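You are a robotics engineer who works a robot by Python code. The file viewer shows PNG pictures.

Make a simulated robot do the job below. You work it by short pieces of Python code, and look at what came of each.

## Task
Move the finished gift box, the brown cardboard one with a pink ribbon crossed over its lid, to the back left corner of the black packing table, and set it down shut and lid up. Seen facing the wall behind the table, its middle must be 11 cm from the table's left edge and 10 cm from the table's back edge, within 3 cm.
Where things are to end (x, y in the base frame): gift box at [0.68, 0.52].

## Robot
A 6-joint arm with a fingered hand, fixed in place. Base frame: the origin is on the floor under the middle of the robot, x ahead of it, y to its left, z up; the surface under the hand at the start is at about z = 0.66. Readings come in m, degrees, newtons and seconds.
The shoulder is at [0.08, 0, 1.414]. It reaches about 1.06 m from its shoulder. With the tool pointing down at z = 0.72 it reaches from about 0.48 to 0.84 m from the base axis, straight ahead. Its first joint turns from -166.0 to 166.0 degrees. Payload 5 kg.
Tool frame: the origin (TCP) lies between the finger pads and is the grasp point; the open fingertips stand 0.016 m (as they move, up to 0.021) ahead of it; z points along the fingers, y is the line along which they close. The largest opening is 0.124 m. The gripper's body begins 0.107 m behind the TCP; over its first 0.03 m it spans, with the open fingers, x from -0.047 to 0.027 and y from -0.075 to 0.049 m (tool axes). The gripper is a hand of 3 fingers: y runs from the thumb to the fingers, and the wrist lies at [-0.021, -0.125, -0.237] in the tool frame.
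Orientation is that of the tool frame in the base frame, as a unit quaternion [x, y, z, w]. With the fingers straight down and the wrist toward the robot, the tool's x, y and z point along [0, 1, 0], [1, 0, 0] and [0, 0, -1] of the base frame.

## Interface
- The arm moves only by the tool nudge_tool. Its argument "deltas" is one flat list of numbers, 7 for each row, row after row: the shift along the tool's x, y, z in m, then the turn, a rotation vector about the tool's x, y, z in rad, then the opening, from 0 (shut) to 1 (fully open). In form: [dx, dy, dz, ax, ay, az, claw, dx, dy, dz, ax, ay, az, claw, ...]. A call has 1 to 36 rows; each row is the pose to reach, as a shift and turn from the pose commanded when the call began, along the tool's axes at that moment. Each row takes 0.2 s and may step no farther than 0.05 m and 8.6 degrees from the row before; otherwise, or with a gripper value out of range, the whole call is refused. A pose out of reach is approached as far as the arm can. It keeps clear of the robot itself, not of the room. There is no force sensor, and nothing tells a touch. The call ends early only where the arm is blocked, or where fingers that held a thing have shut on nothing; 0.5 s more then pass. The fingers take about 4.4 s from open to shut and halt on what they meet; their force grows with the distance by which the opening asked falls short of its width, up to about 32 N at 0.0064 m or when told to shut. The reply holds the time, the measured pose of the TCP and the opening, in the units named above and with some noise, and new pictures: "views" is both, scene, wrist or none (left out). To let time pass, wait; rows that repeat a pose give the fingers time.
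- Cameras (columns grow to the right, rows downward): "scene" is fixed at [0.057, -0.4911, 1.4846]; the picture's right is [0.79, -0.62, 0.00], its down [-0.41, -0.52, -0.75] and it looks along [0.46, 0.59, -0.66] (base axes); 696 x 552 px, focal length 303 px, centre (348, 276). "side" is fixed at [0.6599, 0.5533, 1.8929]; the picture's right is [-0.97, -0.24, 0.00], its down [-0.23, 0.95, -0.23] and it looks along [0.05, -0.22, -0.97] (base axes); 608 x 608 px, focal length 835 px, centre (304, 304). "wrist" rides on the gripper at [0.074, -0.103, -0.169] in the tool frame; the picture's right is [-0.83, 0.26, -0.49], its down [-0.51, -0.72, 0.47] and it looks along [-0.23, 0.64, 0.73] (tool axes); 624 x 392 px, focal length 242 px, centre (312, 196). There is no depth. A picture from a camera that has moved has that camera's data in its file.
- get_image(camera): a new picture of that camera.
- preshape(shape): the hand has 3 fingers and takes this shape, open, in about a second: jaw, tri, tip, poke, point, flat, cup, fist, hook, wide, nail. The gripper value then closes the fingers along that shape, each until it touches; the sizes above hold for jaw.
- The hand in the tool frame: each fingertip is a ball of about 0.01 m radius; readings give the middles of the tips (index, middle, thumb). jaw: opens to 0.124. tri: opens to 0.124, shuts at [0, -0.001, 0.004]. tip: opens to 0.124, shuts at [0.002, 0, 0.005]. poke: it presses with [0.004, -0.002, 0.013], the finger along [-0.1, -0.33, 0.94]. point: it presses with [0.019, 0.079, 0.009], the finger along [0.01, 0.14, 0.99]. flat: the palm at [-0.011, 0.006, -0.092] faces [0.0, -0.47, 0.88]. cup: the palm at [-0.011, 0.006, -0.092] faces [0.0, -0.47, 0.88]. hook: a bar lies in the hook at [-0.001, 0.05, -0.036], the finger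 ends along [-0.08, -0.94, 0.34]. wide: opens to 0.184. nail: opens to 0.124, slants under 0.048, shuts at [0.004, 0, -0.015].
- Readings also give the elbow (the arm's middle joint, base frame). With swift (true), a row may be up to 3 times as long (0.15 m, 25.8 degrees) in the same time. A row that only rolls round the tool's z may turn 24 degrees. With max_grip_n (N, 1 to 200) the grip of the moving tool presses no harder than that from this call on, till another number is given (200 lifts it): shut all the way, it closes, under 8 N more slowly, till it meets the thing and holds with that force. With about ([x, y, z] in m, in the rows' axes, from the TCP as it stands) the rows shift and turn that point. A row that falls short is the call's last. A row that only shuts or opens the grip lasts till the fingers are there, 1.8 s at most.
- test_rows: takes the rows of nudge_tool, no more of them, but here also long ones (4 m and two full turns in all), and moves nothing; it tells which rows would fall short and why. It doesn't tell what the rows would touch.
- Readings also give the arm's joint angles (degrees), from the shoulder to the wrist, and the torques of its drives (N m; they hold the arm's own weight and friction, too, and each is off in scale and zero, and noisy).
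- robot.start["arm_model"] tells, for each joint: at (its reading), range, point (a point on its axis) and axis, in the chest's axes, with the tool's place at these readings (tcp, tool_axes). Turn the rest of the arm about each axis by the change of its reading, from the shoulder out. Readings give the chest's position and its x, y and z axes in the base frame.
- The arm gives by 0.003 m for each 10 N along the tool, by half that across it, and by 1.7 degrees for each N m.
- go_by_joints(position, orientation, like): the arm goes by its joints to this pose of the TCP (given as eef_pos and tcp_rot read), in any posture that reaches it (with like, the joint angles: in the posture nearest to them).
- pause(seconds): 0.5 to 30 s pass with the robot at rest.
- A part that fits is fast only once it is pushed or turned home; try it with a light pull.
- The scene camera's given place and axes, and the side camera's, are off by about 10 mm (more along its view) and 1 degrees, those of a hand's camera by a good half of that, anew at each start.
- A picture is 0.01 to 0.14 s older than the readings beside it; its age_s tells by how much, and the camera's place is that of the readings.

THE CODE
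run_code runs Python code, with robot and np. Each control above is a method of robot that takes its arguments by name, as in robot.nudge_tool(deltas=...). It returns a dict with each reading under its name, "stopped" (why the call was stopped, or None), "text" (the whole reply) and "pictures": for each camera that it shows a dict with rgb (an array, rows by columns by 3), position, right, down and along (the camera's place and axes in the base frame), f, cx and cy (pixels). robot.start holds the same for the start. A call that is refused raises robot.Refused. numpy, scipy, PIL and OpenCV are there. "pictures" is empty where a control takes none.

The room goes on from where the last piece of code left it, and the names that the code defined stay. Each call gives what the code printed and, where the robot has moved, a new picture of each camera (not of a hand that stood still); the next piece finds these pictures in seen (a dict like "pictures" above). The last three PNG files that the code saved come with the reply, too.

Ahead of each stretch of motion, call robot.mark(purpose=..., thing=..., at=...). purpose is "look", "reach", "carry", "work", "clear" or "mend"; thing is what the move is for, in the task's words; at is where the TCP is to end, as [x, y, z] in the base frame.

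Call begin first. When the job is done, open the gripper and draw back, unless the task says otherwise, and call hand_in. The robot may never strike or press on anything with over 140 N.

Request:
begin()

```text
The code runs in /workdir/runs/start0.
t: 0.0
eef_pos: [0.2347, 0.7054, 0.9747]
tcp_rot: [0.708, 0.707, 0.0, 0.0]
gripper_width: 0.1237
shape: jaw
fingertips: [[0.0086, 0.0704, 0.0037], [-0.0163, 0.0723, 0.0051], [0.0009, -0.072, 0.002]]
joint angles: [-87.4, 44.9, 0.0, 61.2, -37.8, -101.3, 78.1]
joint torques: [-5.5, 35.05, -2.26, 11.06, -1.19, 0.3, 0.21]
elbow: [0.0945, 0.3213, 1.1469]
chest position: [-0.0003, -0.0004, 1.4139]
chest axes: [[1.0, 0.0004, 0.0], [-0.0004, 1.0, -0.0001], [0.0, 0.0001, 1.0]]
at 0 s; pictures: scene, wrist, side
```

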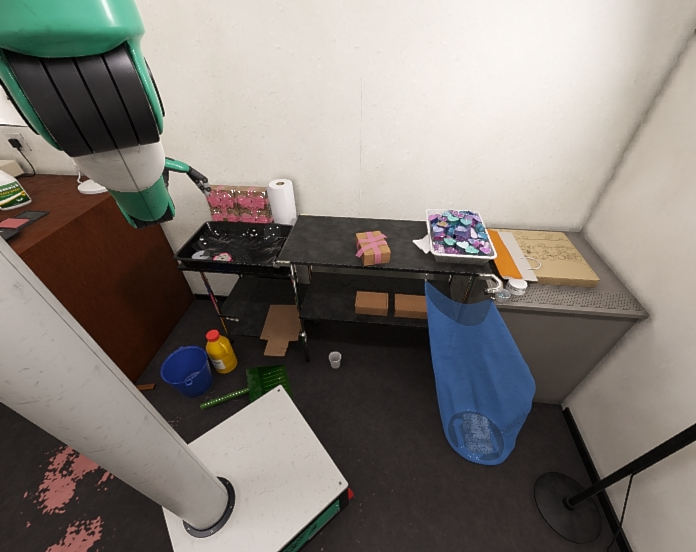

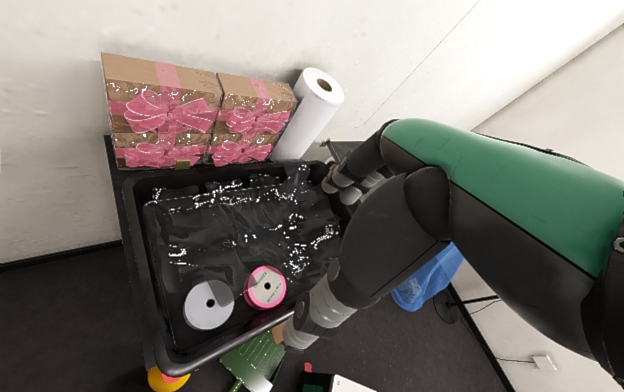

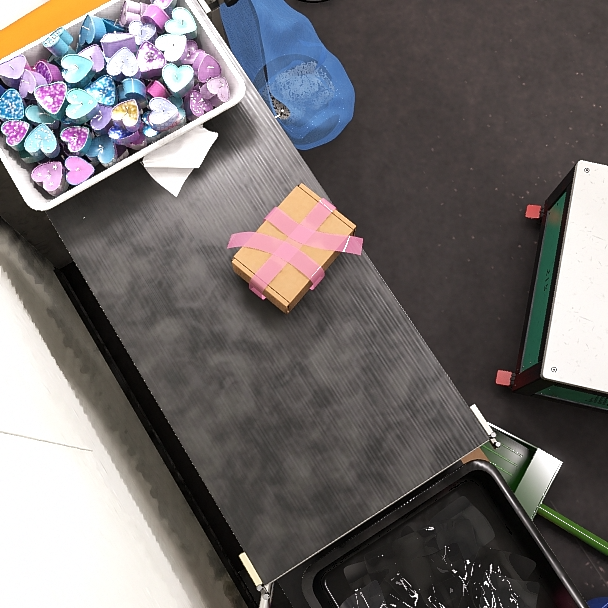

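```python
import numpy as np, json
from PIL import Image
S=robot.start
print(S.keys())
print(S['text'])
print(S['arm_model'])
for k,p in S['pictures'].items():
    print(k,{a:(b if a!='rgb' else b.shape) for a,b in p.items()})
P=S['pictures']
def crop(p,box,s,name):
    im=Image.fromarray(p['rgb']).crop(box); im=im.resize((im.width*s,im.height*s),Image.LANCZOS); im.save(name)
crop(P['side'],(210,165,380,335),6,'a.png')
crop(P['scene'],(335,215,410,285),12,'b.png')
crop(P['scene'],(160,150,520,350),3,'c.png')
```

```text
dict_keys(['stopped', 'text', 't', 'eef_pos', 'tcp_rot', 'gripper_width', 'shape', 'fingertips', 'joint angles', 'joint torques', 'elbow', 'chest position', 'chest axes', 'pictures', 'arm_model'])
t: 0.0
eef_pos: [0.2347, 0.7054, 0.9747]
tcp_rot: [0.708, 0.707, 0.0, 0.0]
gripper_width: 0.1237
shape: jaw
fingertips: [[0.0086, 0.0704, 0.0037], [-0.0163, 0.0723, 0.0051], [0.0009, -0.072, 0.002]]
joint angles: [-87.4, 44.9, 0.0, 61.2, -37.8, -101.3, 78.1]
joint torques: [-5.5, 35.05, -2.26, 11.06, -1.19, 0.3, 0.21]
elbow: [0.0945, 0.3213, 1.1469]
chest position: [-0.0003, -0.0004, 1.4139]
chest axes: [[1.0, 0.0004, 0.0], [-0.0004, 1.0, -0.0001], [0.0, 0.0001, 1.0]]
{'at': [-87.42, 44.89, 0.0, 61.24, -37.81, -101.28, 78.11], 'range': [[-164.0, 164.0], [-66.0, 124.0], [0.0, 0.0], [2.0, 147.0], [-164.0, 164.0], [-115.0, 55.0], [-172.0, 172.0]], 'point': [[0.08, -0.0001, 0.1069], [0.08, -0.0001, 0.0002], [0.084, 0.0877, -0.088], [0.0945, 0.3205, -0.2658], [0.1001, 0.4445, -0.2712], [0.1109, 0.6847, -0.2016], [0.1531, 0.6847, -0.2575]], 'axis': [[0.0, 0.0001, -1.0], [0.999, -0.0451, 0.0], [0.0, 0.0, 0.0], [0.999, -0.0451, 0.0], [0.0433, 0.9596, 0.2779], [0.7816, -0.2058, 0.5889], [0.6018, 0.0002, -0.7986]], 'slides': [False, False, False, False, False, False, False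], 'tcp': [0.2357, 0.7061, -0.4391], 'tool_axes': [[-0.0003, 1.0, 0.0], [1.0, 0.0003, 0.0], [0.0, 0.0, -1.0]]}
scene {'position': array([ 0.057 , -0.4911,  1.4846]), 'right': array([ 0.7874, -0.6165,  0.    ]), 'down': array([-0.4067, -0.5195, -0.7515]), 'along': array([ 0.4633,  0.5917, -0.6597]), 'f': 303.4, 'cx': 348.0, 'cy': 276.0, 'age_s': 0.029, 'rgb': (552, 696, 3)}
wrist {'position': array([0.1315, 0.7806, 1.1426]), 'right': array([ 0.2616, -0.8313,  0.4904]), 'down': array([-0.7213, -0.5061, -0.473 ]), 'along': array([ 0.6414, -0.23  , -0.732 ]), 'f': 242.4, 'cx': 312.0, 'cy': 196.0, 'age_s': 0.023, 'rgb': (392, 624, 3)}
side {'position': array([0.6599, 0.5533, 1.8929]), 'right': array([-0.9712, -0.2381,  0.    ]), 'down': array([-0.2318,  0.9454, -0.2293]), 'along': array([ 0.0546, -0.2227, -0.9734]), 'f': 835.2, 'cx': 304.0, 'cy': 304.0, 'age_s': 0.028, 'rgb': (608, 608, 3)}
at 0 s; pictures: a.png, b.png, c.png
```

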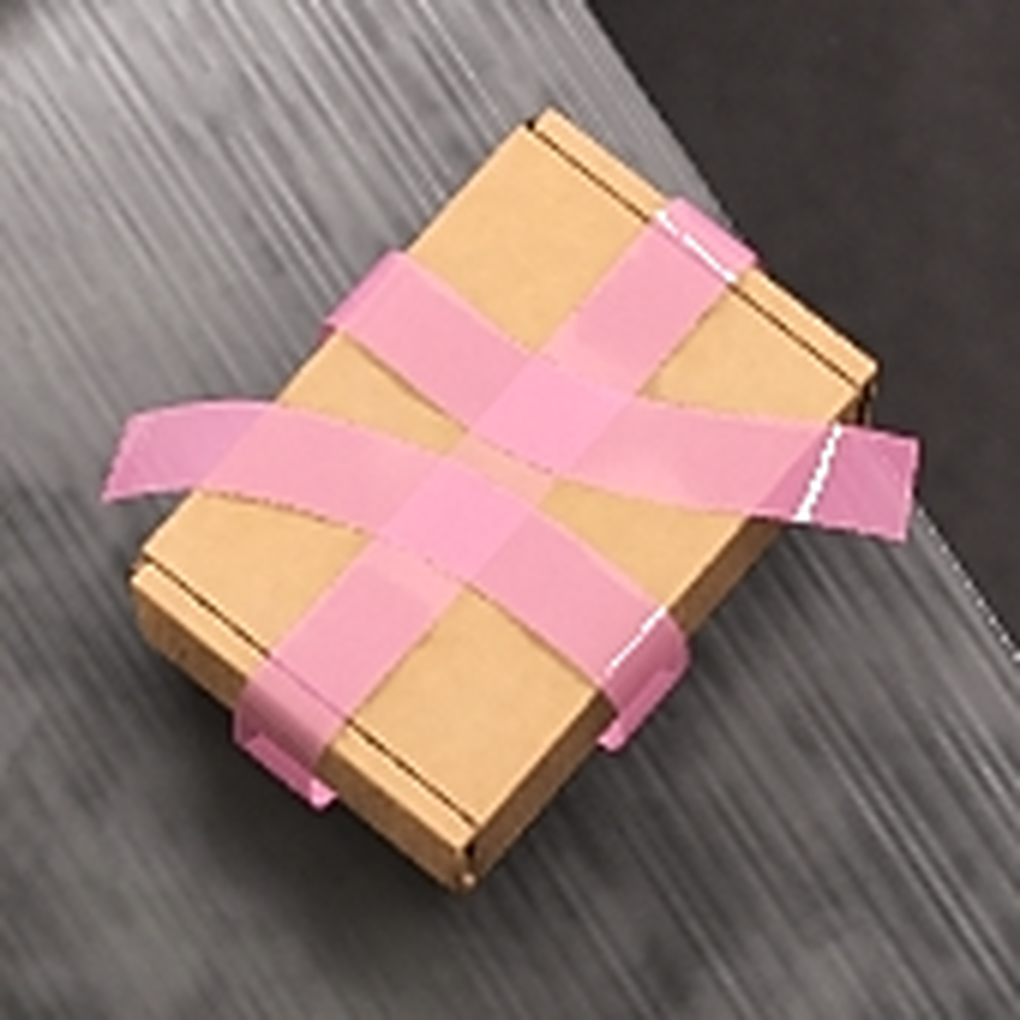

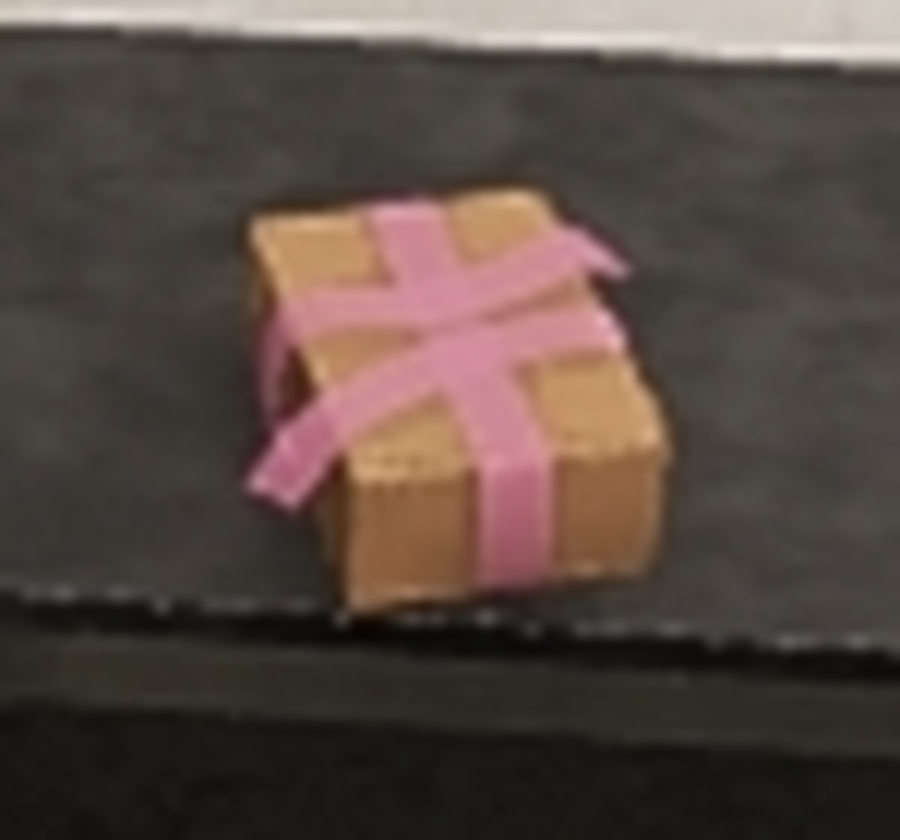

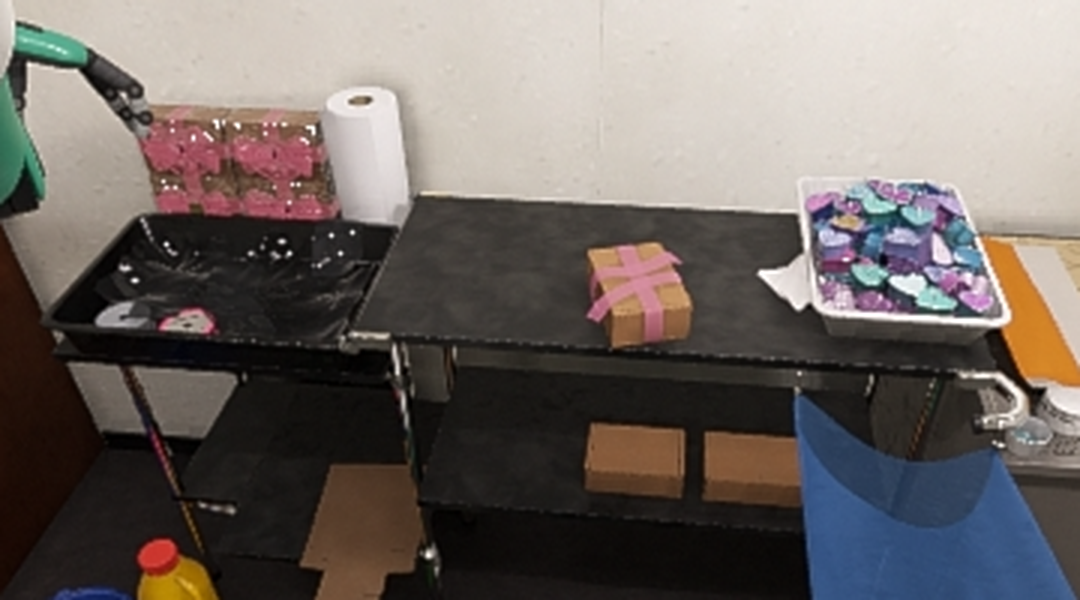

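```python
def ray(p,u,v):
    d=p['along']+p['right']*(u-p['cx'])/p['f']+p['down']*(v-p['cy'])/p['f']; return np.array(p['position']),d/np.linalg.norm(d)
def onz(p,u,v,z):
    o,d=ray(p,u,v); return o+d*(z-o[2])/d[2]
def proj(p,X):
    d=np.array(X)-p['position']; z=d@p['along']; return np.array([p['cx']+p['f']*(d@p['right'])/z,p['cy']+p['f']*(d@p['down'])/z])
def tri(rs):
    A=np.zeros((3,3));b=np.zeros(3)
    for o,d in rs:
        M=np.eye(3)-np.outer(d,d);A+=M;b+=M@o
    X=np.linalg.solve(A,b); return X,[round(float(np.linalg.norm(np.cross(X-o,d))),4) for o,d in rs]
np.set_printoptions(precision=4,suppress=True)
sd=np.array([(549,107),(878,368),(468,852),(130,577)])/6+[210,165]
sc=np.array([(665,445),(352,478),(250,218),(537,190)])/12+[335,215]
C=[]
for a,b in zip(sd,sc):
    X,e=tri([ray(P['side'],*a),ray(P['scene'],*b)]);print(X,e);C.append(X)
C=np.array(C);print(C.mean(0),[np.linalg.norm(C[i]-C[(i+1)%4]) for i in range(4)])
crop(P['side'],(220,380,520,608),4,'a.png')
crop(P['scene'],(255,195,335,285),11,'b.png')
crop(P['wrist'],(260,50,420,220),6,'c.png')
```

```text
[0.7616 0.137  0.7924] [0.0062, 0.0062]
[0.6714 0.1822 0.7945] [0.0075, 0.0075]
[0.7364 0.3149 0.7956] [0.006, 0.006]
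[0.8276 0.2702 0.7935] [0.0054, 0.0054]
[0.7492 0.2261 0.794 ] [np.float64(0.10089639977480688), np.float64(0.14770471123187365), np.float64(0.10161200291420783), np.float64(0.14864040490609642)]
at 0 s; pictures: a.png, b.png, c.png
```

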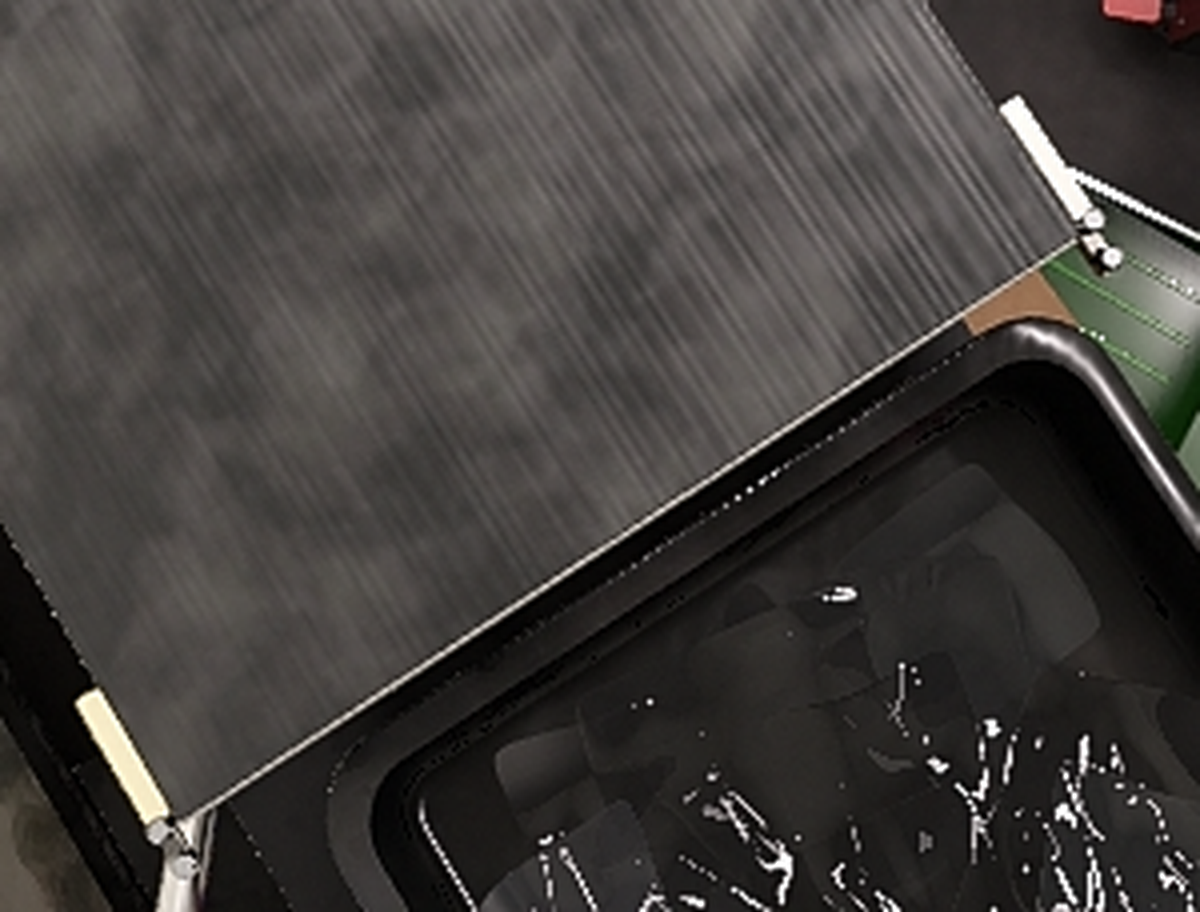

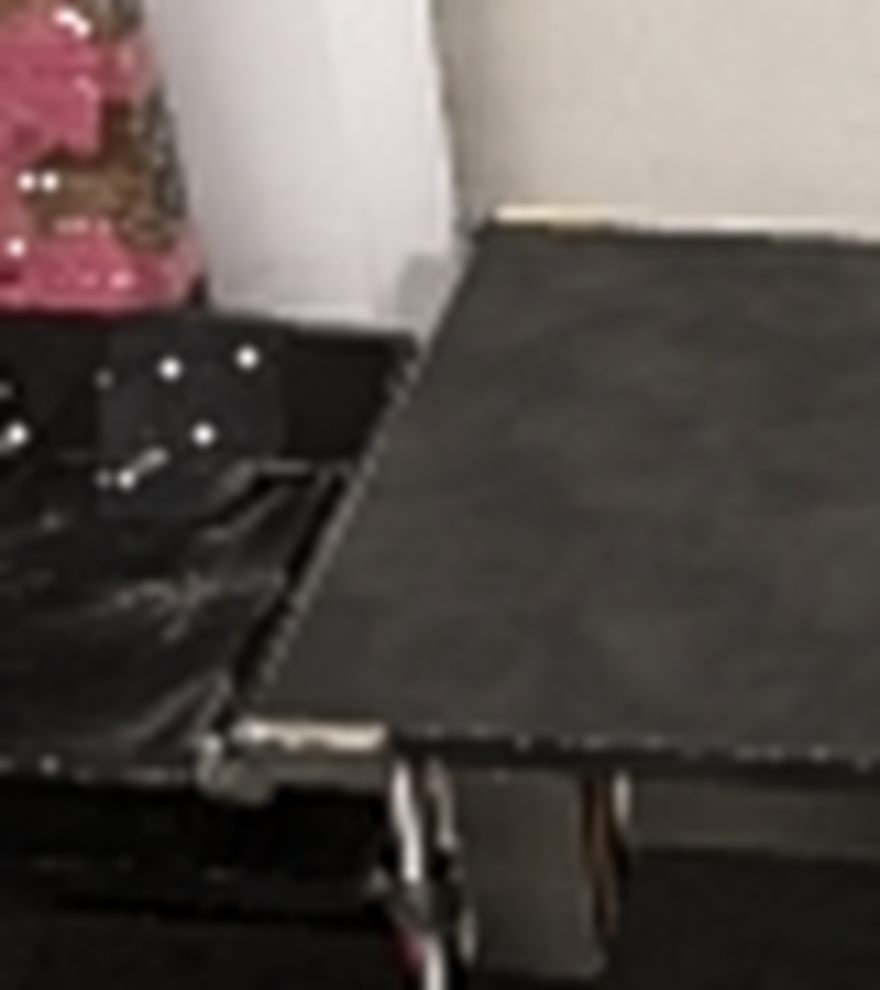

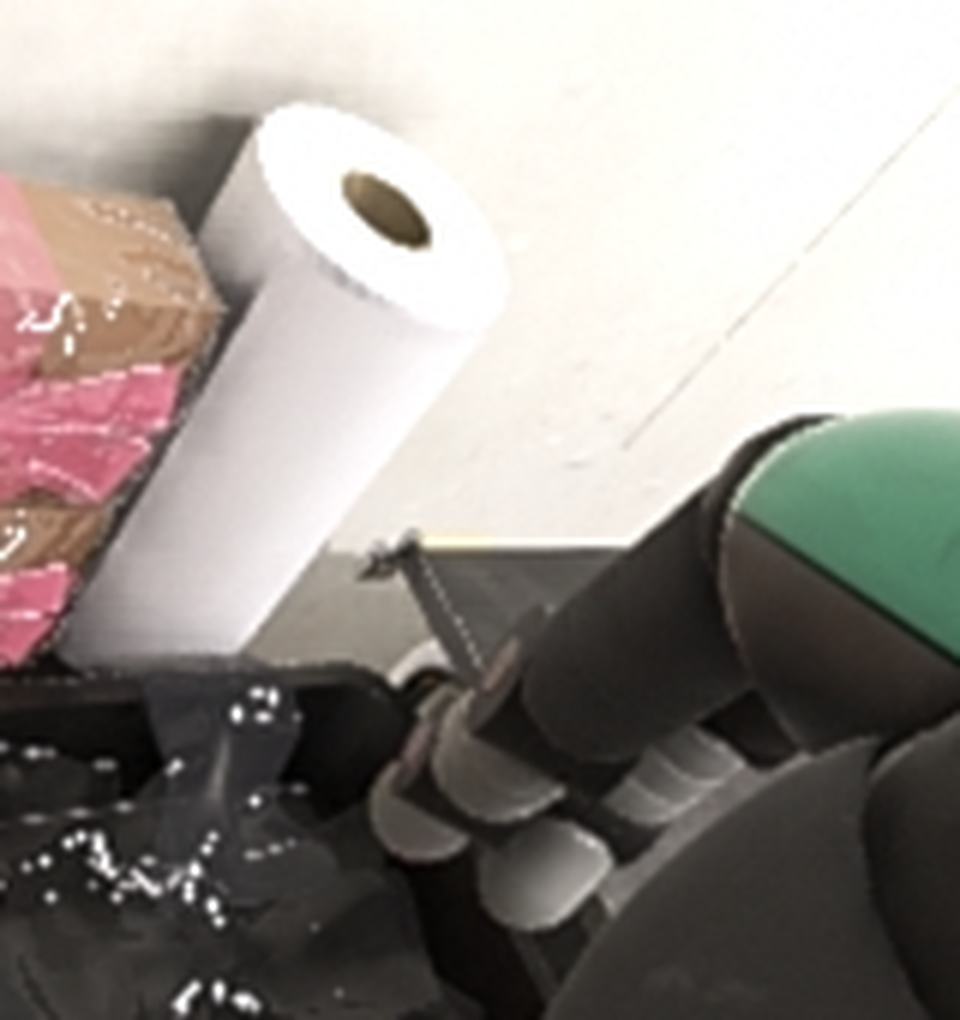

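```python
BLs=np.array([172,822])/4+[220,380]; FLs=np.array([1083,235])/4+[220,380]
BLc=np.array([487,222])/11+[255,195]; FLc=np.array([240,718])/11+[255,195]
BLw=np.array([412,548])/6+[260,50]
BL,e=tri([ray(P['side'],*BLs),ray(P['scene'],*BLc)]);print(BL,e)
print(tri([ray(P['side'],*BLs),ray(P['scene'],*BLc),ray(P['wrist'],*BLw)]))
FL,e=tri([ray(P['side'],*FLs),ray(P['scene'],*FLc)]);print(FL,e, np.linalg.norm(BL-FL))
f=(FL-BL);f[2]=0;f/=np.linalg.norm(f); r=np.array([-f[1],f[0],0]);print(f,r)
print('goal',BL+0.10*f+0.11*r)
# box bottom corners
for X,uv in [(C[1],(352,610)),(C[0],(650,568))]:
    uv=np.array(uv)/12+[335,215]
    off=proj(P['scene'],X)-sc[1 if X is C[1] or np.allclose(X,C[1]) else 0]
    for h in (0.05,0.06,0.07,0.08): print(h,proj(P['scene'],X-[0,0,h])-off-uv)
# roll top
print('roll',tri([ray(P['scene'],160+361/3,150+100/3),ray(P['wrist'],260+386/6,50+209/6)]))
for uv in [(45,212),(76,266),(244,552)]: print(onz(P['side'],*uv,BL[2]))
print('goal px',proj(P['side'],[0.68,0.52,BL[2]]))
```

```text
[0.6798 0.6756 0.7348] [0.0077, 0.0077]
(array([0.6785, 0.6692, 0.7439]), [0.0079, 0.0106, 0.0058])
[0.4235 0.4168 0.7417] [0.0095, 0.0095] 0.36437385282508117
[-0.7036 -0.7106  0.    ] [ 0.7106 -0.7036  0.    ]
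goal [0.6876 0.5272 0.7348]
0.05 [-0.5153 -0.6591]
0.06 [-0.6148  1.3396]
0.07 [-0.7133  3.316 ]
0.08 [-0.8107  5.2705]
0.05 [0.0275 0.0251]
0.06 [-0.2089  2.012 ]
0.07 [-0.4428  3.9771]
0.08 [-0.674   5.9207]
roll (array([0.6386, 0.7586, 0.8844]), [0.0055, 0.0055])
[1.1257 0.2443 0.7348]
[1.0571 0.3119 0.7348]
[0.7217 0.6368 0.7348]
goal px [295.4759 472.6949]
at 0 s; pictures: none, as the robot has not moved
```

```python
from scipy.spatial.transform import Rotation as Rot, Slerp
R0=Rot.from_matrix(np.array([[0,1,0],[1,0,0],[0,0,-1.]]).T)
def Rt(yaw,tilt=0): return Rot.from_euler('z',yaw,degrees=True)*R0*Rot.from_euler('x',tilt,degrees=True)
last=S
def cur(): return np.array(last['eef_pos']),Rot.from_quat(last['tcp_rot'])
def rows(poses,base=None):
    p0,r0=base or cur(); out=[]
    for p,r,g in poses:
        out+=list(r0.inv().apply(np.array(p)-p0))+list((r0.inv()*r).as_rotvec())+[g]
    return [float(x) for x in out]
for yaw in (-26.5,0,20,45):
    t=robot.test_rows(deltas=rows([([0.745,0.222,0.88],Rt(-26.5),1),([0.745,0.222,0.77],Rt(-26.5),1),([0.745,0.222,0.84],Rt(-26.5),1),([0.68,0.52,0.84],Rt(yaw),1),([0.68,0.52,0.765],Rt(yaw),1)]))
    print(yaw,t['text'])
```

```text
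-26.5 would fall short: row 4, 5 (row 4: the arm is stretched; short by 0.038 m and 0.0 degrees; no clear posture reaches the last pose from here)
fingertips at the last pose, as now bent (base frame): [[0.749, 0.498, 0.761], [0.739, 0.475, 0.76], [0.617, 0.554, 0.763]]
0 would fall short: row 5 (row 5: the arm is stretched; short by 0.033 m and 0.0 degrees; no clear posture reaches the last pose from here)
fingertips at the last pose, as now bent (base frame): [[0.752, 0.531, 0.761], [0.753, 0.506, 0.76], [0.609, 0.521, 0.763]]
20 every row is in reach
fingertips at the last pose, as now bent (base frame): [[0.745, 0.554, 0.761], [0.755, 0.531, 0.76], [0.614, 0.497, 0.763]]
45 would fall short: row 5 (row 5: the arm is stretched; short by 0.004 m and 0.0 degrees; no clear posture reaches the last pose from here)
fingertips at the last pose, as now bent (base frame): [[0.725, 0.578, 0.761], [0.744, 0.561, 0.76], [0.631, 0.471, 0.763]]
at 0 s; pictures: scene, wrist, side
```

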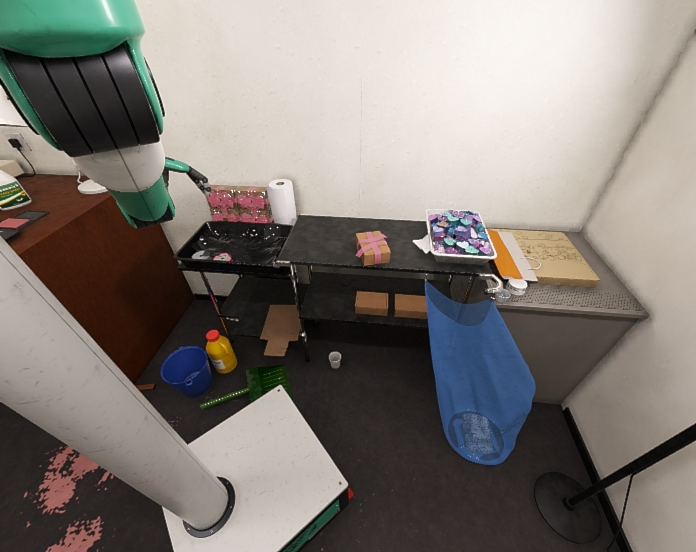

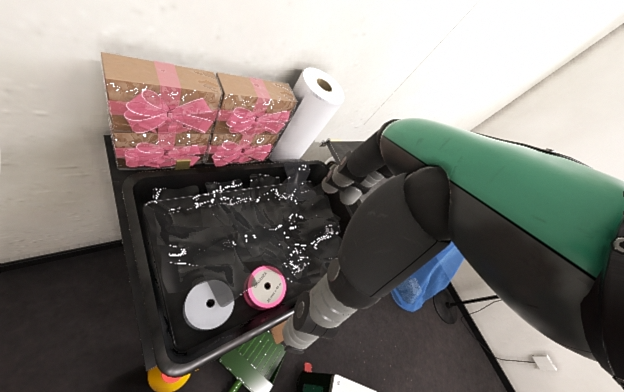

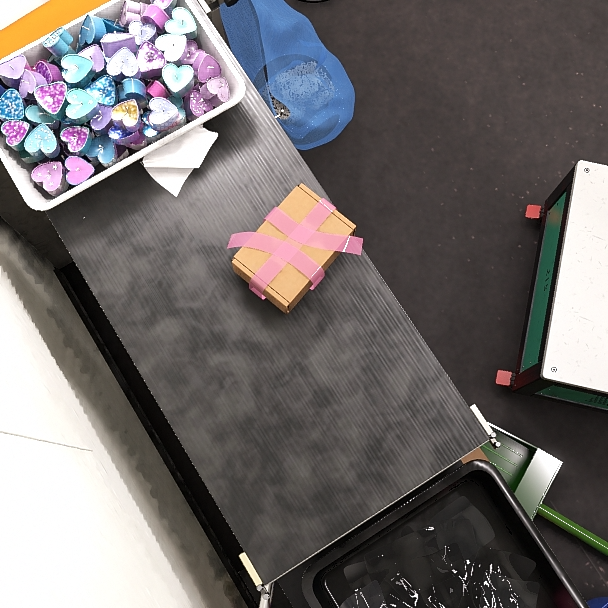

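```python
from scipy.optimize import least_squares
M=S['arm_model'];CH=np.array([0,0,1.414])
def fk(q):
    R=np.eye(3);t=np.zeros(3);pts=[]
    for i in range(7):
        a=np.array(M['axis'][i]);p=np.array(M['point'][i]);pts.append(R@p+t+CH)
        Ri=Rot.from_rotvec(a*np.radians(q[i]-M['at'][i])).as_matrix()
        t=R@(p-Ri@p)+t;R=R@Ri
    return R@np.array(M['tcp'])+t+CH,Rot.from_matrix(R@np.array(M['tool_axes']).T),pts
idx=[0,1,3,4,5,6];rg=np.array(M['range'])[idx]
def ik(p,r,q0):
    def F(x):
        q=np.zeros(7);q[idx]=x;pp,rr,_=fk(q);return np.r_[pp-p,0.3*(rr.inv()*r).as_rotvec()]
    s=least_squares(F,np.clip(np.array(q0)[idx],rg[:,0]+.01,rg[:,1]-.01),bounds=(rg[:,0],rg[:,1]),xtol=1e-12,ftol=1e-12,gtol=1e-14);q=np.zeros(7);q[idx]=s.x;return q,np.linalg.norm(s.fun)
q=np.array(M['at'])
for s in np.linspace(0,1,6):
    q,e=ik(np.array(S['eef_pos'])*(1-s)+s*np.array([0.745,0.222,0.88]),Rt(-26.5*s),q);print(np.round(q,1),round(e,4))
qg,e=ik([0.745,0.222,0.77],Rt(-26.5),q);print('grasp',np.round(qg,1),e)
for tilt in (0,-5,-8):
  print('tilt',tilt,Rt(0,tilt).apply([0,0,1]))
  for yaw in (15,20,25,30,35,40,45):
    q,e=ik([0.68,0.52,0.768],Rt(yaw,tilt),qg);print(yaw,np.round(q,1),round(e,4))
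```

```text
[ -87.5   44.8    0.    61.5  -37.8 -101.4   78.1] 0.0
[ -77.7   32.9    0.    79.9  -38.  -104.    70.6] 0.0
[ -65.7   25.3    0.    89.4  -36.7 -101.8   64.3] 0.0
[-52.   21.9   0.   91.8 -34.1 -96.5  58.7] 0.0
[-38.1  23.    0.   87.1 -31.2 -89.1  53.9] 0.0
[-25.4  28.9   0.   74.6 -28.8 -80.   51. ] 0.0
grasp [-25.4  29.3   0.   56.9 -31.5 -64.9  60.1] 4.224659310875699e-16
tilt 0 [ 0.  0. -1.]
15 [-43.9  53.3   0.   11.6 -30.3 -35.3  49.3] 0.0006
20 [-43.   49.4   0.   19.6 -23.3 -36.6  37.8] 0.0
25 [-42.1  47.9   0.   22.6 -17.5 -36.   28.1] 0.0
30 [-41.2  47.4   0.   23.7 -11.7 -35.1  18.5] 0.0
35 [-40.2  47.6   0.   23.3  -5.6 -34.1   8.8] 0.0
40 [-39.3  48.5   0.   21.4   0.8 -32.9  -1.3] 0.0
45 [-38.4  51.    0.   16.3   7.8 -30.8 -12.1] 0.0
tilt -5 [ 0.0872  0.     -0.9962]
15 [-44.8  44.2   0.   28.  -32.1 -38.7  49.1] 0.0
20 [-43.7  42.5   0.   31.2 -26.4 -37.2  39.7] 0.0
25 [-42.6  41.5   0.   33.  -20.3 -35.7  30. ] 0.0
30 [-41.5  41.1   0.   33.9 -13.7 -34.3  20. ] 0.0
35 [-40.4  41.1   0.   33.9  -6.5 -33.3   9.5] 0.0
40 [-39.2  41.5   0.   33.1   0.9 -32.6  -1.4] 0.0
45 [-38.1  42.5   0.   31.2   8.6 -32.2 -12.4] 0.0
tilt -8 [ 0.1392  0.     -0.9903]
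15 [-45.3  41.5   0.   31.8 -35.4 -38.   51.7] 0.0
20 [-44.1  39.9   0.   34.7 -29.5 -36.   42.2] 0.0
25 [-42.9  38.9   0.   36.6 -22.9 -34.1  32.1] 0.0
30 [-41.7  38.4   0.   37.5 -15.5 -32.5  21.5] 0.0
35 [-40.5  38.4   0.   37.6  -7.4 -31.3  10.2] 0.0
40 [-39.2  38.8   0.   36.9   1.1 -30.7  -1.5] 0.0
45 [-38.   39.6   0.   35.3   9.7 -30.5 -13.4] 0.0
at 0 s; pictures: none, as the robot has not moved
```

```python
TILT=-3
def ease(s): return s*s*(3-2*s)
t=robot.test_rows(deltas=rows([([0.745,0.222,0.87],Rt(-26.5,TILT),1),([0.745,0.222,0.77],Rt(-26.5,TILT),1),([0.745,0.222,0.84],Rt(-26.5,TILT),1),([0.68,0.52,0.84],Rt(45,TILT),1),([0.683,0.523,0.76],Rt(45,TILT),1)]))
print(t['text'])
H=np.array([0.745,0.222,0.865])
robot.mark(purpose='reach',thing='gift box',at=H.tolist())
last=robot.preshape(shape='wide');print(last['text'])
p0,r0=cur();N=24
ps=[]
for i in range(1,N+1):
    s=ease(i/N);p=p0+(H-p0)*s;p[2]=p0[2]+(H[2]-p0[2])*s**2
    ps.append((p,Rt(-26.5*s,TILT*s),1-0.18*i/N))
last=robot.nudge_tool(deltas=rows(ps));print(last['text'],last['stopped'])
```

```text
every row is in reach
fingertips at the last pose, as now bent (base frame): [[0.728, 0.581, 0.759], [0.747, 0.564, 0.758], [0.634, 0.474, 0.754]]
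t: 0.9
eef_pos: [0.2347, 0.7055, 0.9748]
tcp_rot: [0.708, 0.707, 0.0, 0.0]
gripper_width: 0.182
shape: wide
fingertips: [[0.0088, 0.1015, -0.0187], [-0.0162, 0.0975, -0.0146], [0.0011, -0.102, -0.0197]]
joint angles: [-87.4, 44.9, 0.0, 61.2, -37.8, -101.3, 78.1]
joint torques: [-5.24, 34.15, -2.18, 10.97, -1.2, 0.36, 0.11]
elbow: [0.0945, 0.3213, 1.1469]
chest position: [-0.0003, -0.0004, 1.4139]
chest axes: [[1.0, 0.0004, 0.0], [-0.0004, 1.0, -0.0001], [0.0, 0.0001, 1.0]]
t: 6.2
eef_pos: [0.7477, 0.2242, 0.8646]
tcp_rot: [0.849, 0.529, 0.014, 0.023]
gripper_width: 0.1524
shape: wide
fingertips: [[0.0082, 0.0808, -0.0032], [-0.0159, 0.0829, -0.0046], [-0.0002, -0.0782, -0.003]]
joint angles: [-26.3, 27.6, 0.0, 73.4, -31.6, -76.2, 53.3]
joint torques: [-5.99, 29.14, -1.95, 11.84, -1.01, 0.95, 0.31]
elbow: [0.285, 0.0982, 1.063]
joints allow a turn about the tool's z of: [60.0, -130.0]
chest position: [-0.0003, -0.0005, 1.4139]
chest axes: [[1.0, 0.0004, 0.0], [-0.0004, 1.0, 0.0], [0.0, 0.0, 1.0]] None
at 6 s; pictures: scene, wrist, side
```

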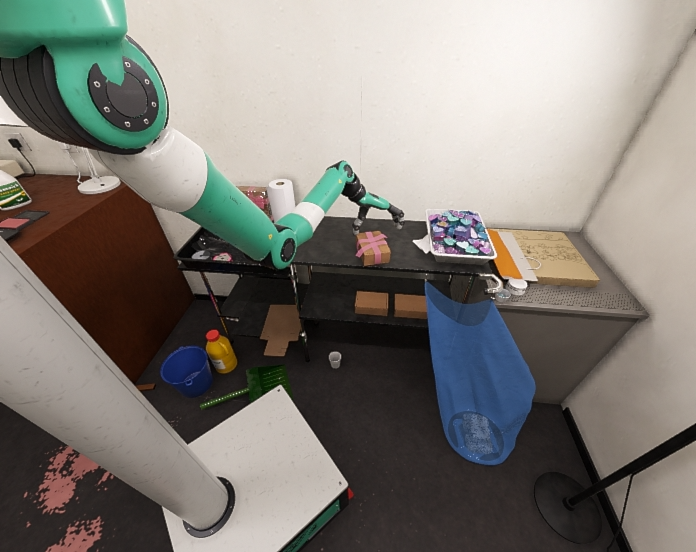

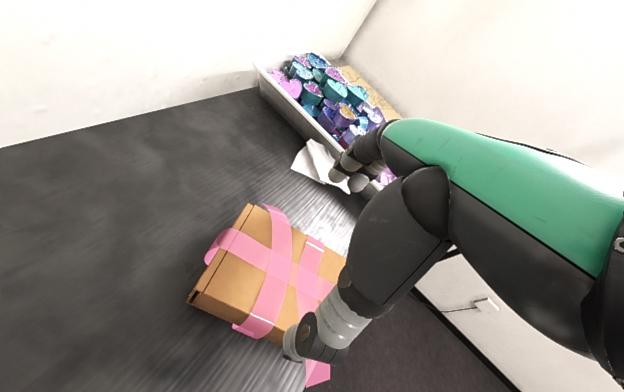

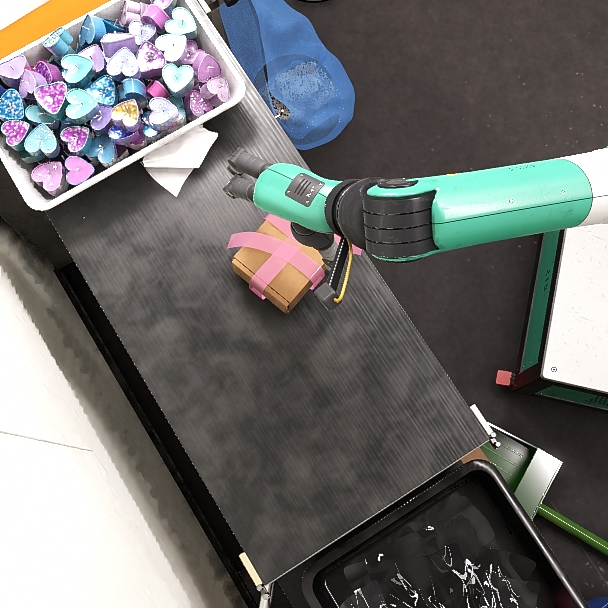

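```python
from PIL import ImageDraw
P1=dict(seen);L1=last
p,r=cur();tips=[p+r.apply(t) for t in last['fingertips']];print(tips)
def over(pic,box,s,name,pts,rad=None):
    im=Image.fromarray(pic['rgb']).crop(box); im=im.resize((im.width*s,im.height*s),Image.LANCZOS);d=ImageDraw.Draw(im)
    for i,X in enumerate(pts):
        u=(proj(pic,X)-box[:2])*s; rr=4
        if rad and i<3: rr=rad*pic['f']/((X-pic['position'])@pic['along'])*s
        d.ellipse([u[0]-rr,u[1]-rr,u[0]+rr,u[1]+rr],outline='red',width=2)
    im.save(name)
pts=tips+list(C)+[c-[0,0,0.052] for c in C]
over(P1['wrist'],(170,130,410,392),4,'a.png',pts,0.01)
over(P1['side'],(205,125,385,325),5,'b.png',pts,0.01)
over(P1['scene'],(335,185,420,275),11,'c.png',pts,0.01)
g=robot.get_image(camera='wrist');print(g['text'])
```

```text
[array([0.8236, 0.1961, 0.8721]), array([0.8148, 0.1736, 0.8737]), array([0.6774, 0.2585, 0.8634])]
taken
at 6 s; pictures: a.png, b.png, c.png
```

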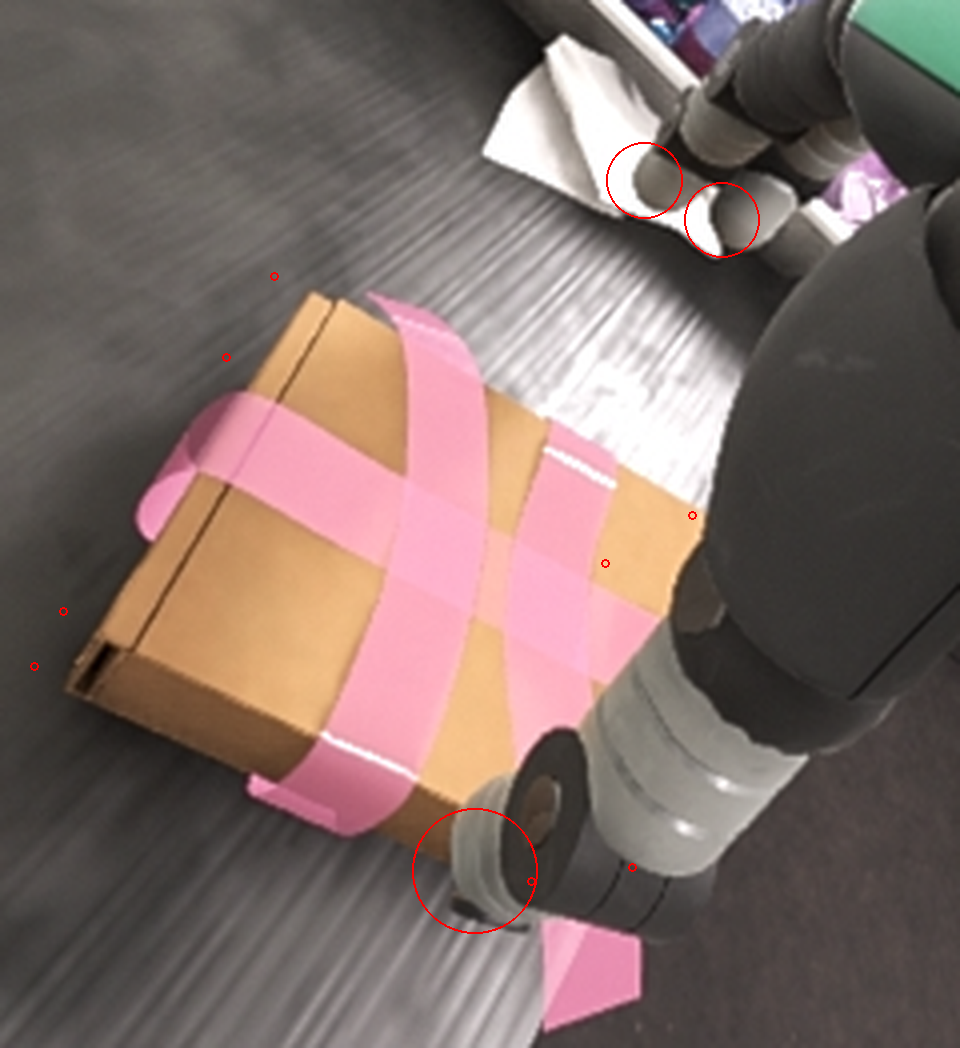

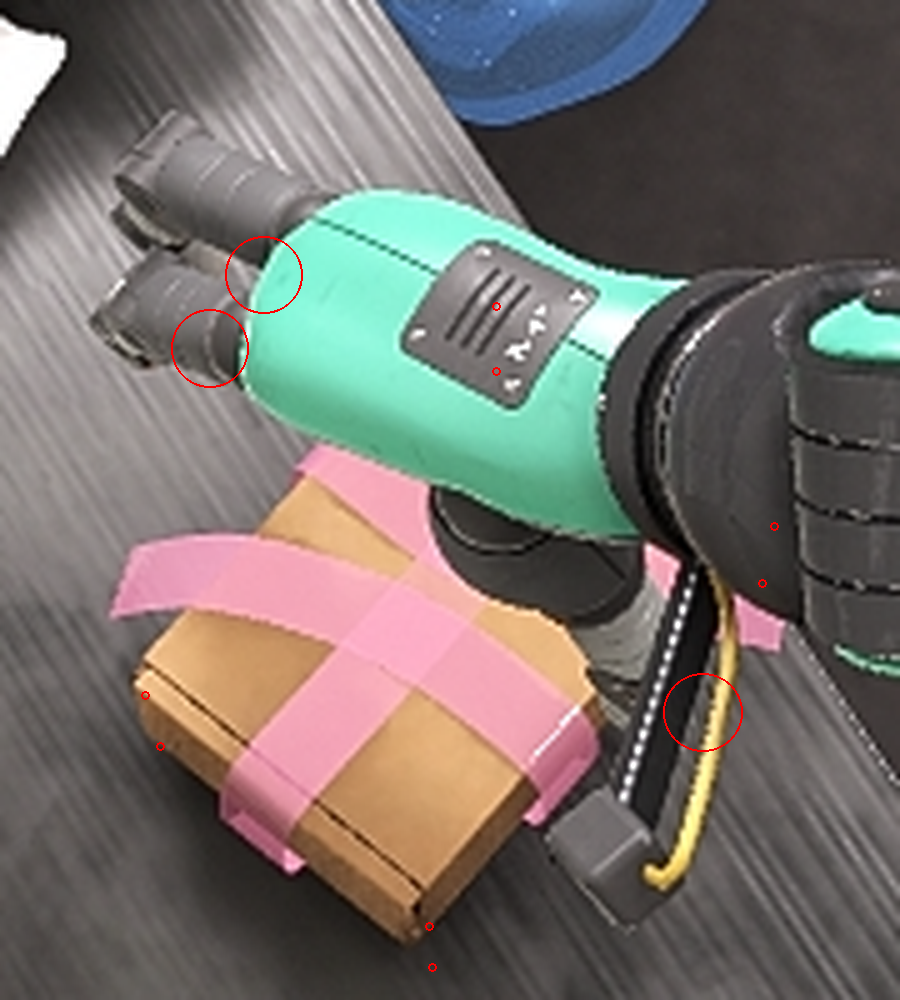

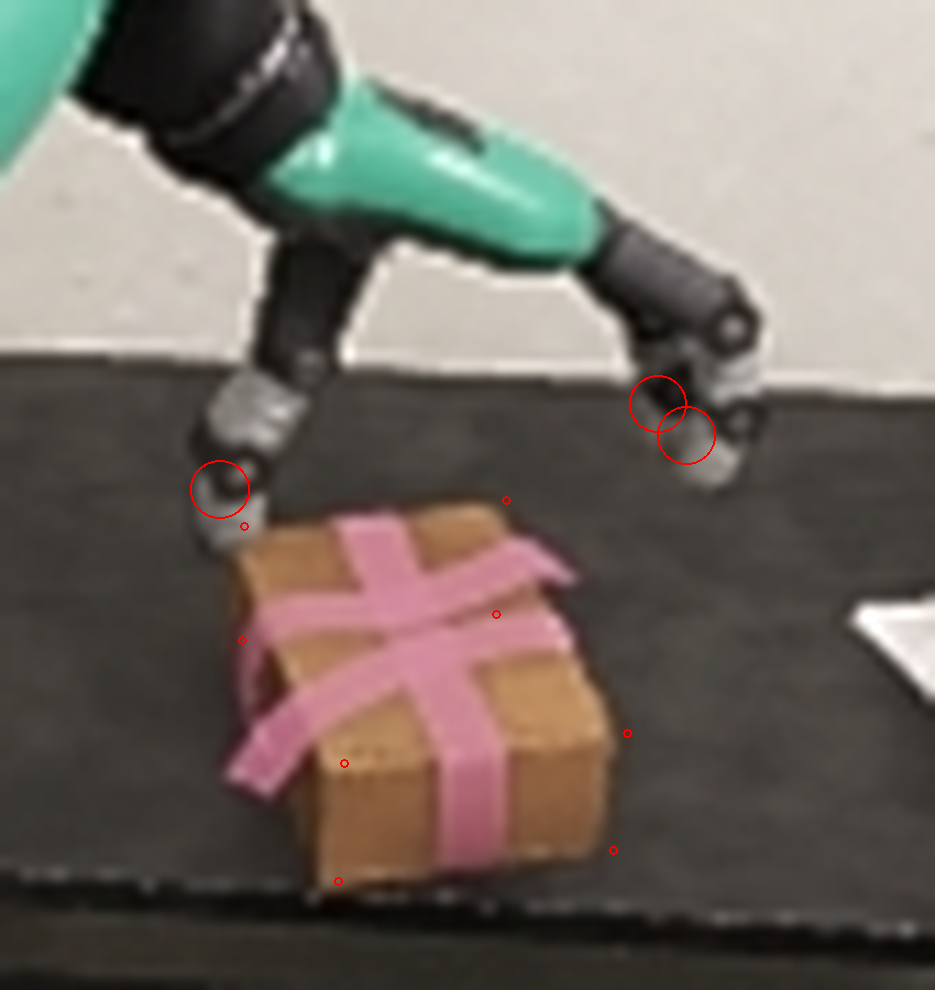

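```python
print('wristcam in side',(proj(P1['side'],P1['wrist']['position'])-[205,125])*5)
def adj(pic,d):
    B=np.array([pic['right'],pic['down'],pic['along']]).T
    B2=B@Rot.from_rotvec(d[3:]).as_matrix();q=dict(pic);q['position']=pic['position']+B@d[:3];q['right'],q['down'],q['along']=B2.T;return q
def boxpts(b):
    cx,cy,zt,yaw,w,l,h=b;u=np.array([np.cos(yaw),np.sin(yaw),0]);v=np.array([-u[1],u[0],0]);c=np.array([cx,cy,zt+h])
    T=[c+u*w/2-v*l/2,c-u*w/2-v*l/2,c-u*w/2+v*l/2,c+u*w/2+v*l/2];return T+[x-[0,0,h] for x in T]
W=lambda u,v:np.array([u,v])/4+[170,130]
SC=lambda u,v:np.array([u,v])/11+[335,185]
SD=lambda u,v:np.array([u,v])/5+[205,125]
def res(x,show=False):
    dc,ds,dw=x[:6],x[6:12],x[12:18];b=x[18:25];bl=np.r_[x[25:27],b[2]];fl=np.r_[x[27:29],b[2]];roll=x[29:32];pa=x[32:35];pb=x[35:38]
    c=adj(P['scene'],dc);s=adj(P['side'],ds);w0=adj(P['wrist'],dw);w1=adj(P1['wrist'],dw);B=boxpts(b);R=[]
    def o(n,cam,X,uv,sg):
        e=proj(cam,X)-uv;R.extend(e/sg)
        if show:print(n,e.round(1))
    for i in range(4): o('sd',s,B[i],sd[i],.7);o('sc',c,B[i],sc[i],.6)
    o('scb',c,B[5],np.array([352,610])/12+[335,215],.6);o('scb',c,B[4],np.array([650,568])/12+[335,215],.6)
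    o('sdb',s,B[6],np.array([468,895])/6+[210,165],1)
    o('wD',w1,B[3],W(312,291),1);o('wC',w1,B[2],W(96,638),1.5);o('wCb',w1,B[6],W(66,688),1)
    o('bl',s,bl,BLs,1);o('bl',c,bl,BLc,1);o('bl',w0,bl,BLw,1.5);o('fl',s,fl,FLs,1);o('fl',c,fl,FLc,1)
    o('roll',c,roll,[160+361/3,150+100/3],.7);o('roll',w0,roll,[260+386/6,50+209/6],.7)
    o('th',c,tips[2],SC(230,520),.7);o('mid',c,tips[1],SC(710,462),.7)
    o('wi',w1,tips[0],W(670,178),1.5);o('wm',w1,tips[1],W(745,215),1.5);o('wt',w1,tips[2],W(512,860),3)
    o('sm',s,tips[1],SD(185,235),4);o('scam',s,w1['position'],SD(610,865),5)
    o('pa',s,pa,[177,196],1);o('pa',w1,pa,W(483,153),1);R.append((pa[2]-b[2]-0.003)/0.005)
    R.extend(pb)
    f=(fl-bl)/np.linalg.norm(fl-bl);r=np.array([-f[1],f[0],0]);g=bl+.1*f+.11*r
    if show:print('goal',g)
    R.extend((g[:2]-[.68,.52])/0.004)
    a=np.radians(1)*.7
    R.extend(dc/[.008,.008,.014,a,a,a]);R.extend(ds/[.008,.008,.014,a,a,a]);R.extend(dw/(0.55*np.array([.008,.008,.012,a,a,a])))
    return np.array(R)
x0=np.r_[np.zeros(18),[.749,.226,.74,np.radians(-26.5),.1,.148,.052],BL[:2],FL[:2],[.64,.76,.88],onz(P['side'],177,196,.74),0,0,0]
sol=least_squares(res,x0);X=sol.x;res(X,True);sg=np.sqrt(np.diag(np.linalg.inv(sol.jac.T@sol.jac)))
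print(sol.cost,X[:18].reshape(3,6));print('box',X[18:25],np.degrees(X[21]),sg[18:25]);print(X[25:32])
B=boxpts(X[18:25])
over(adj(P1['wrist'],X[12:18]),(170,130,410,392),4,'a.png',tips+B,0.01)
over(adj(P1['side'],X[6:12]),(205,125,385,325),5,'b.png',tips+B,0.01)
```

```text
wristcam in side [648.9658 852.8412]
sd [-0.1  0. ]
sc [-0.  -0.3]
sd [0.3 0.2]
sc [0.4 0.2]
sd [-0.5 -0.4]
sc [0.1 0.4]
sd [ 0.1 -0.2]
sc [-0.2  0.1]
scb [-0.1  0. ]
scb [0.  0.3]
sdb [-0.2  0.6]
wD [-0.4 -0.2]
wC [1.1 0.1]
wCb [-0.4  0.6]
bl [ 0.4 -0. ]
bl [ 0.4 -0.9]
bl [ 1.8 -1.2]
fl [0.1 0.1]
fl [0.6 0. ]
roll [ 0. -0.]
roll [-0.  0.]
th [-0.  -0.4]
mid [-0.7 -0.1]
wi [-0.5  0.1]
wm [-0.4  0.6]
wt [ 0.4 -2.7]
sm [4.  3.4]
scam [-2.7 -0.4]
pa [ 0.2 -0.2]
pa [-0.2 -0.2]
goal [0.6793 0.5232 0.7564]
9.6744085282884 [[-0.0013 -0.0021  0.0163  0.0082 -0.0017  0.0017]
 [ 0.0024  0.0005  0.0013 -0.0049  0.011   0.0051]
 [-0.0058  0.0018 -0.0038  0.0031 -0.0025 -0.0015]]
box [ 0.737   0.2288  0.7564 -0.4632  0.0981  0.1461  0.0511] -26.540415142410836 [0.0013 0.0014 0.0026 0.0066 0.0009 0.0012 0.002 ]
[0.6722 0.6717 0.4193 0.4187 0.6421 0.7667 0.8857]
at 6 s; pictures: a.png, b.png
```

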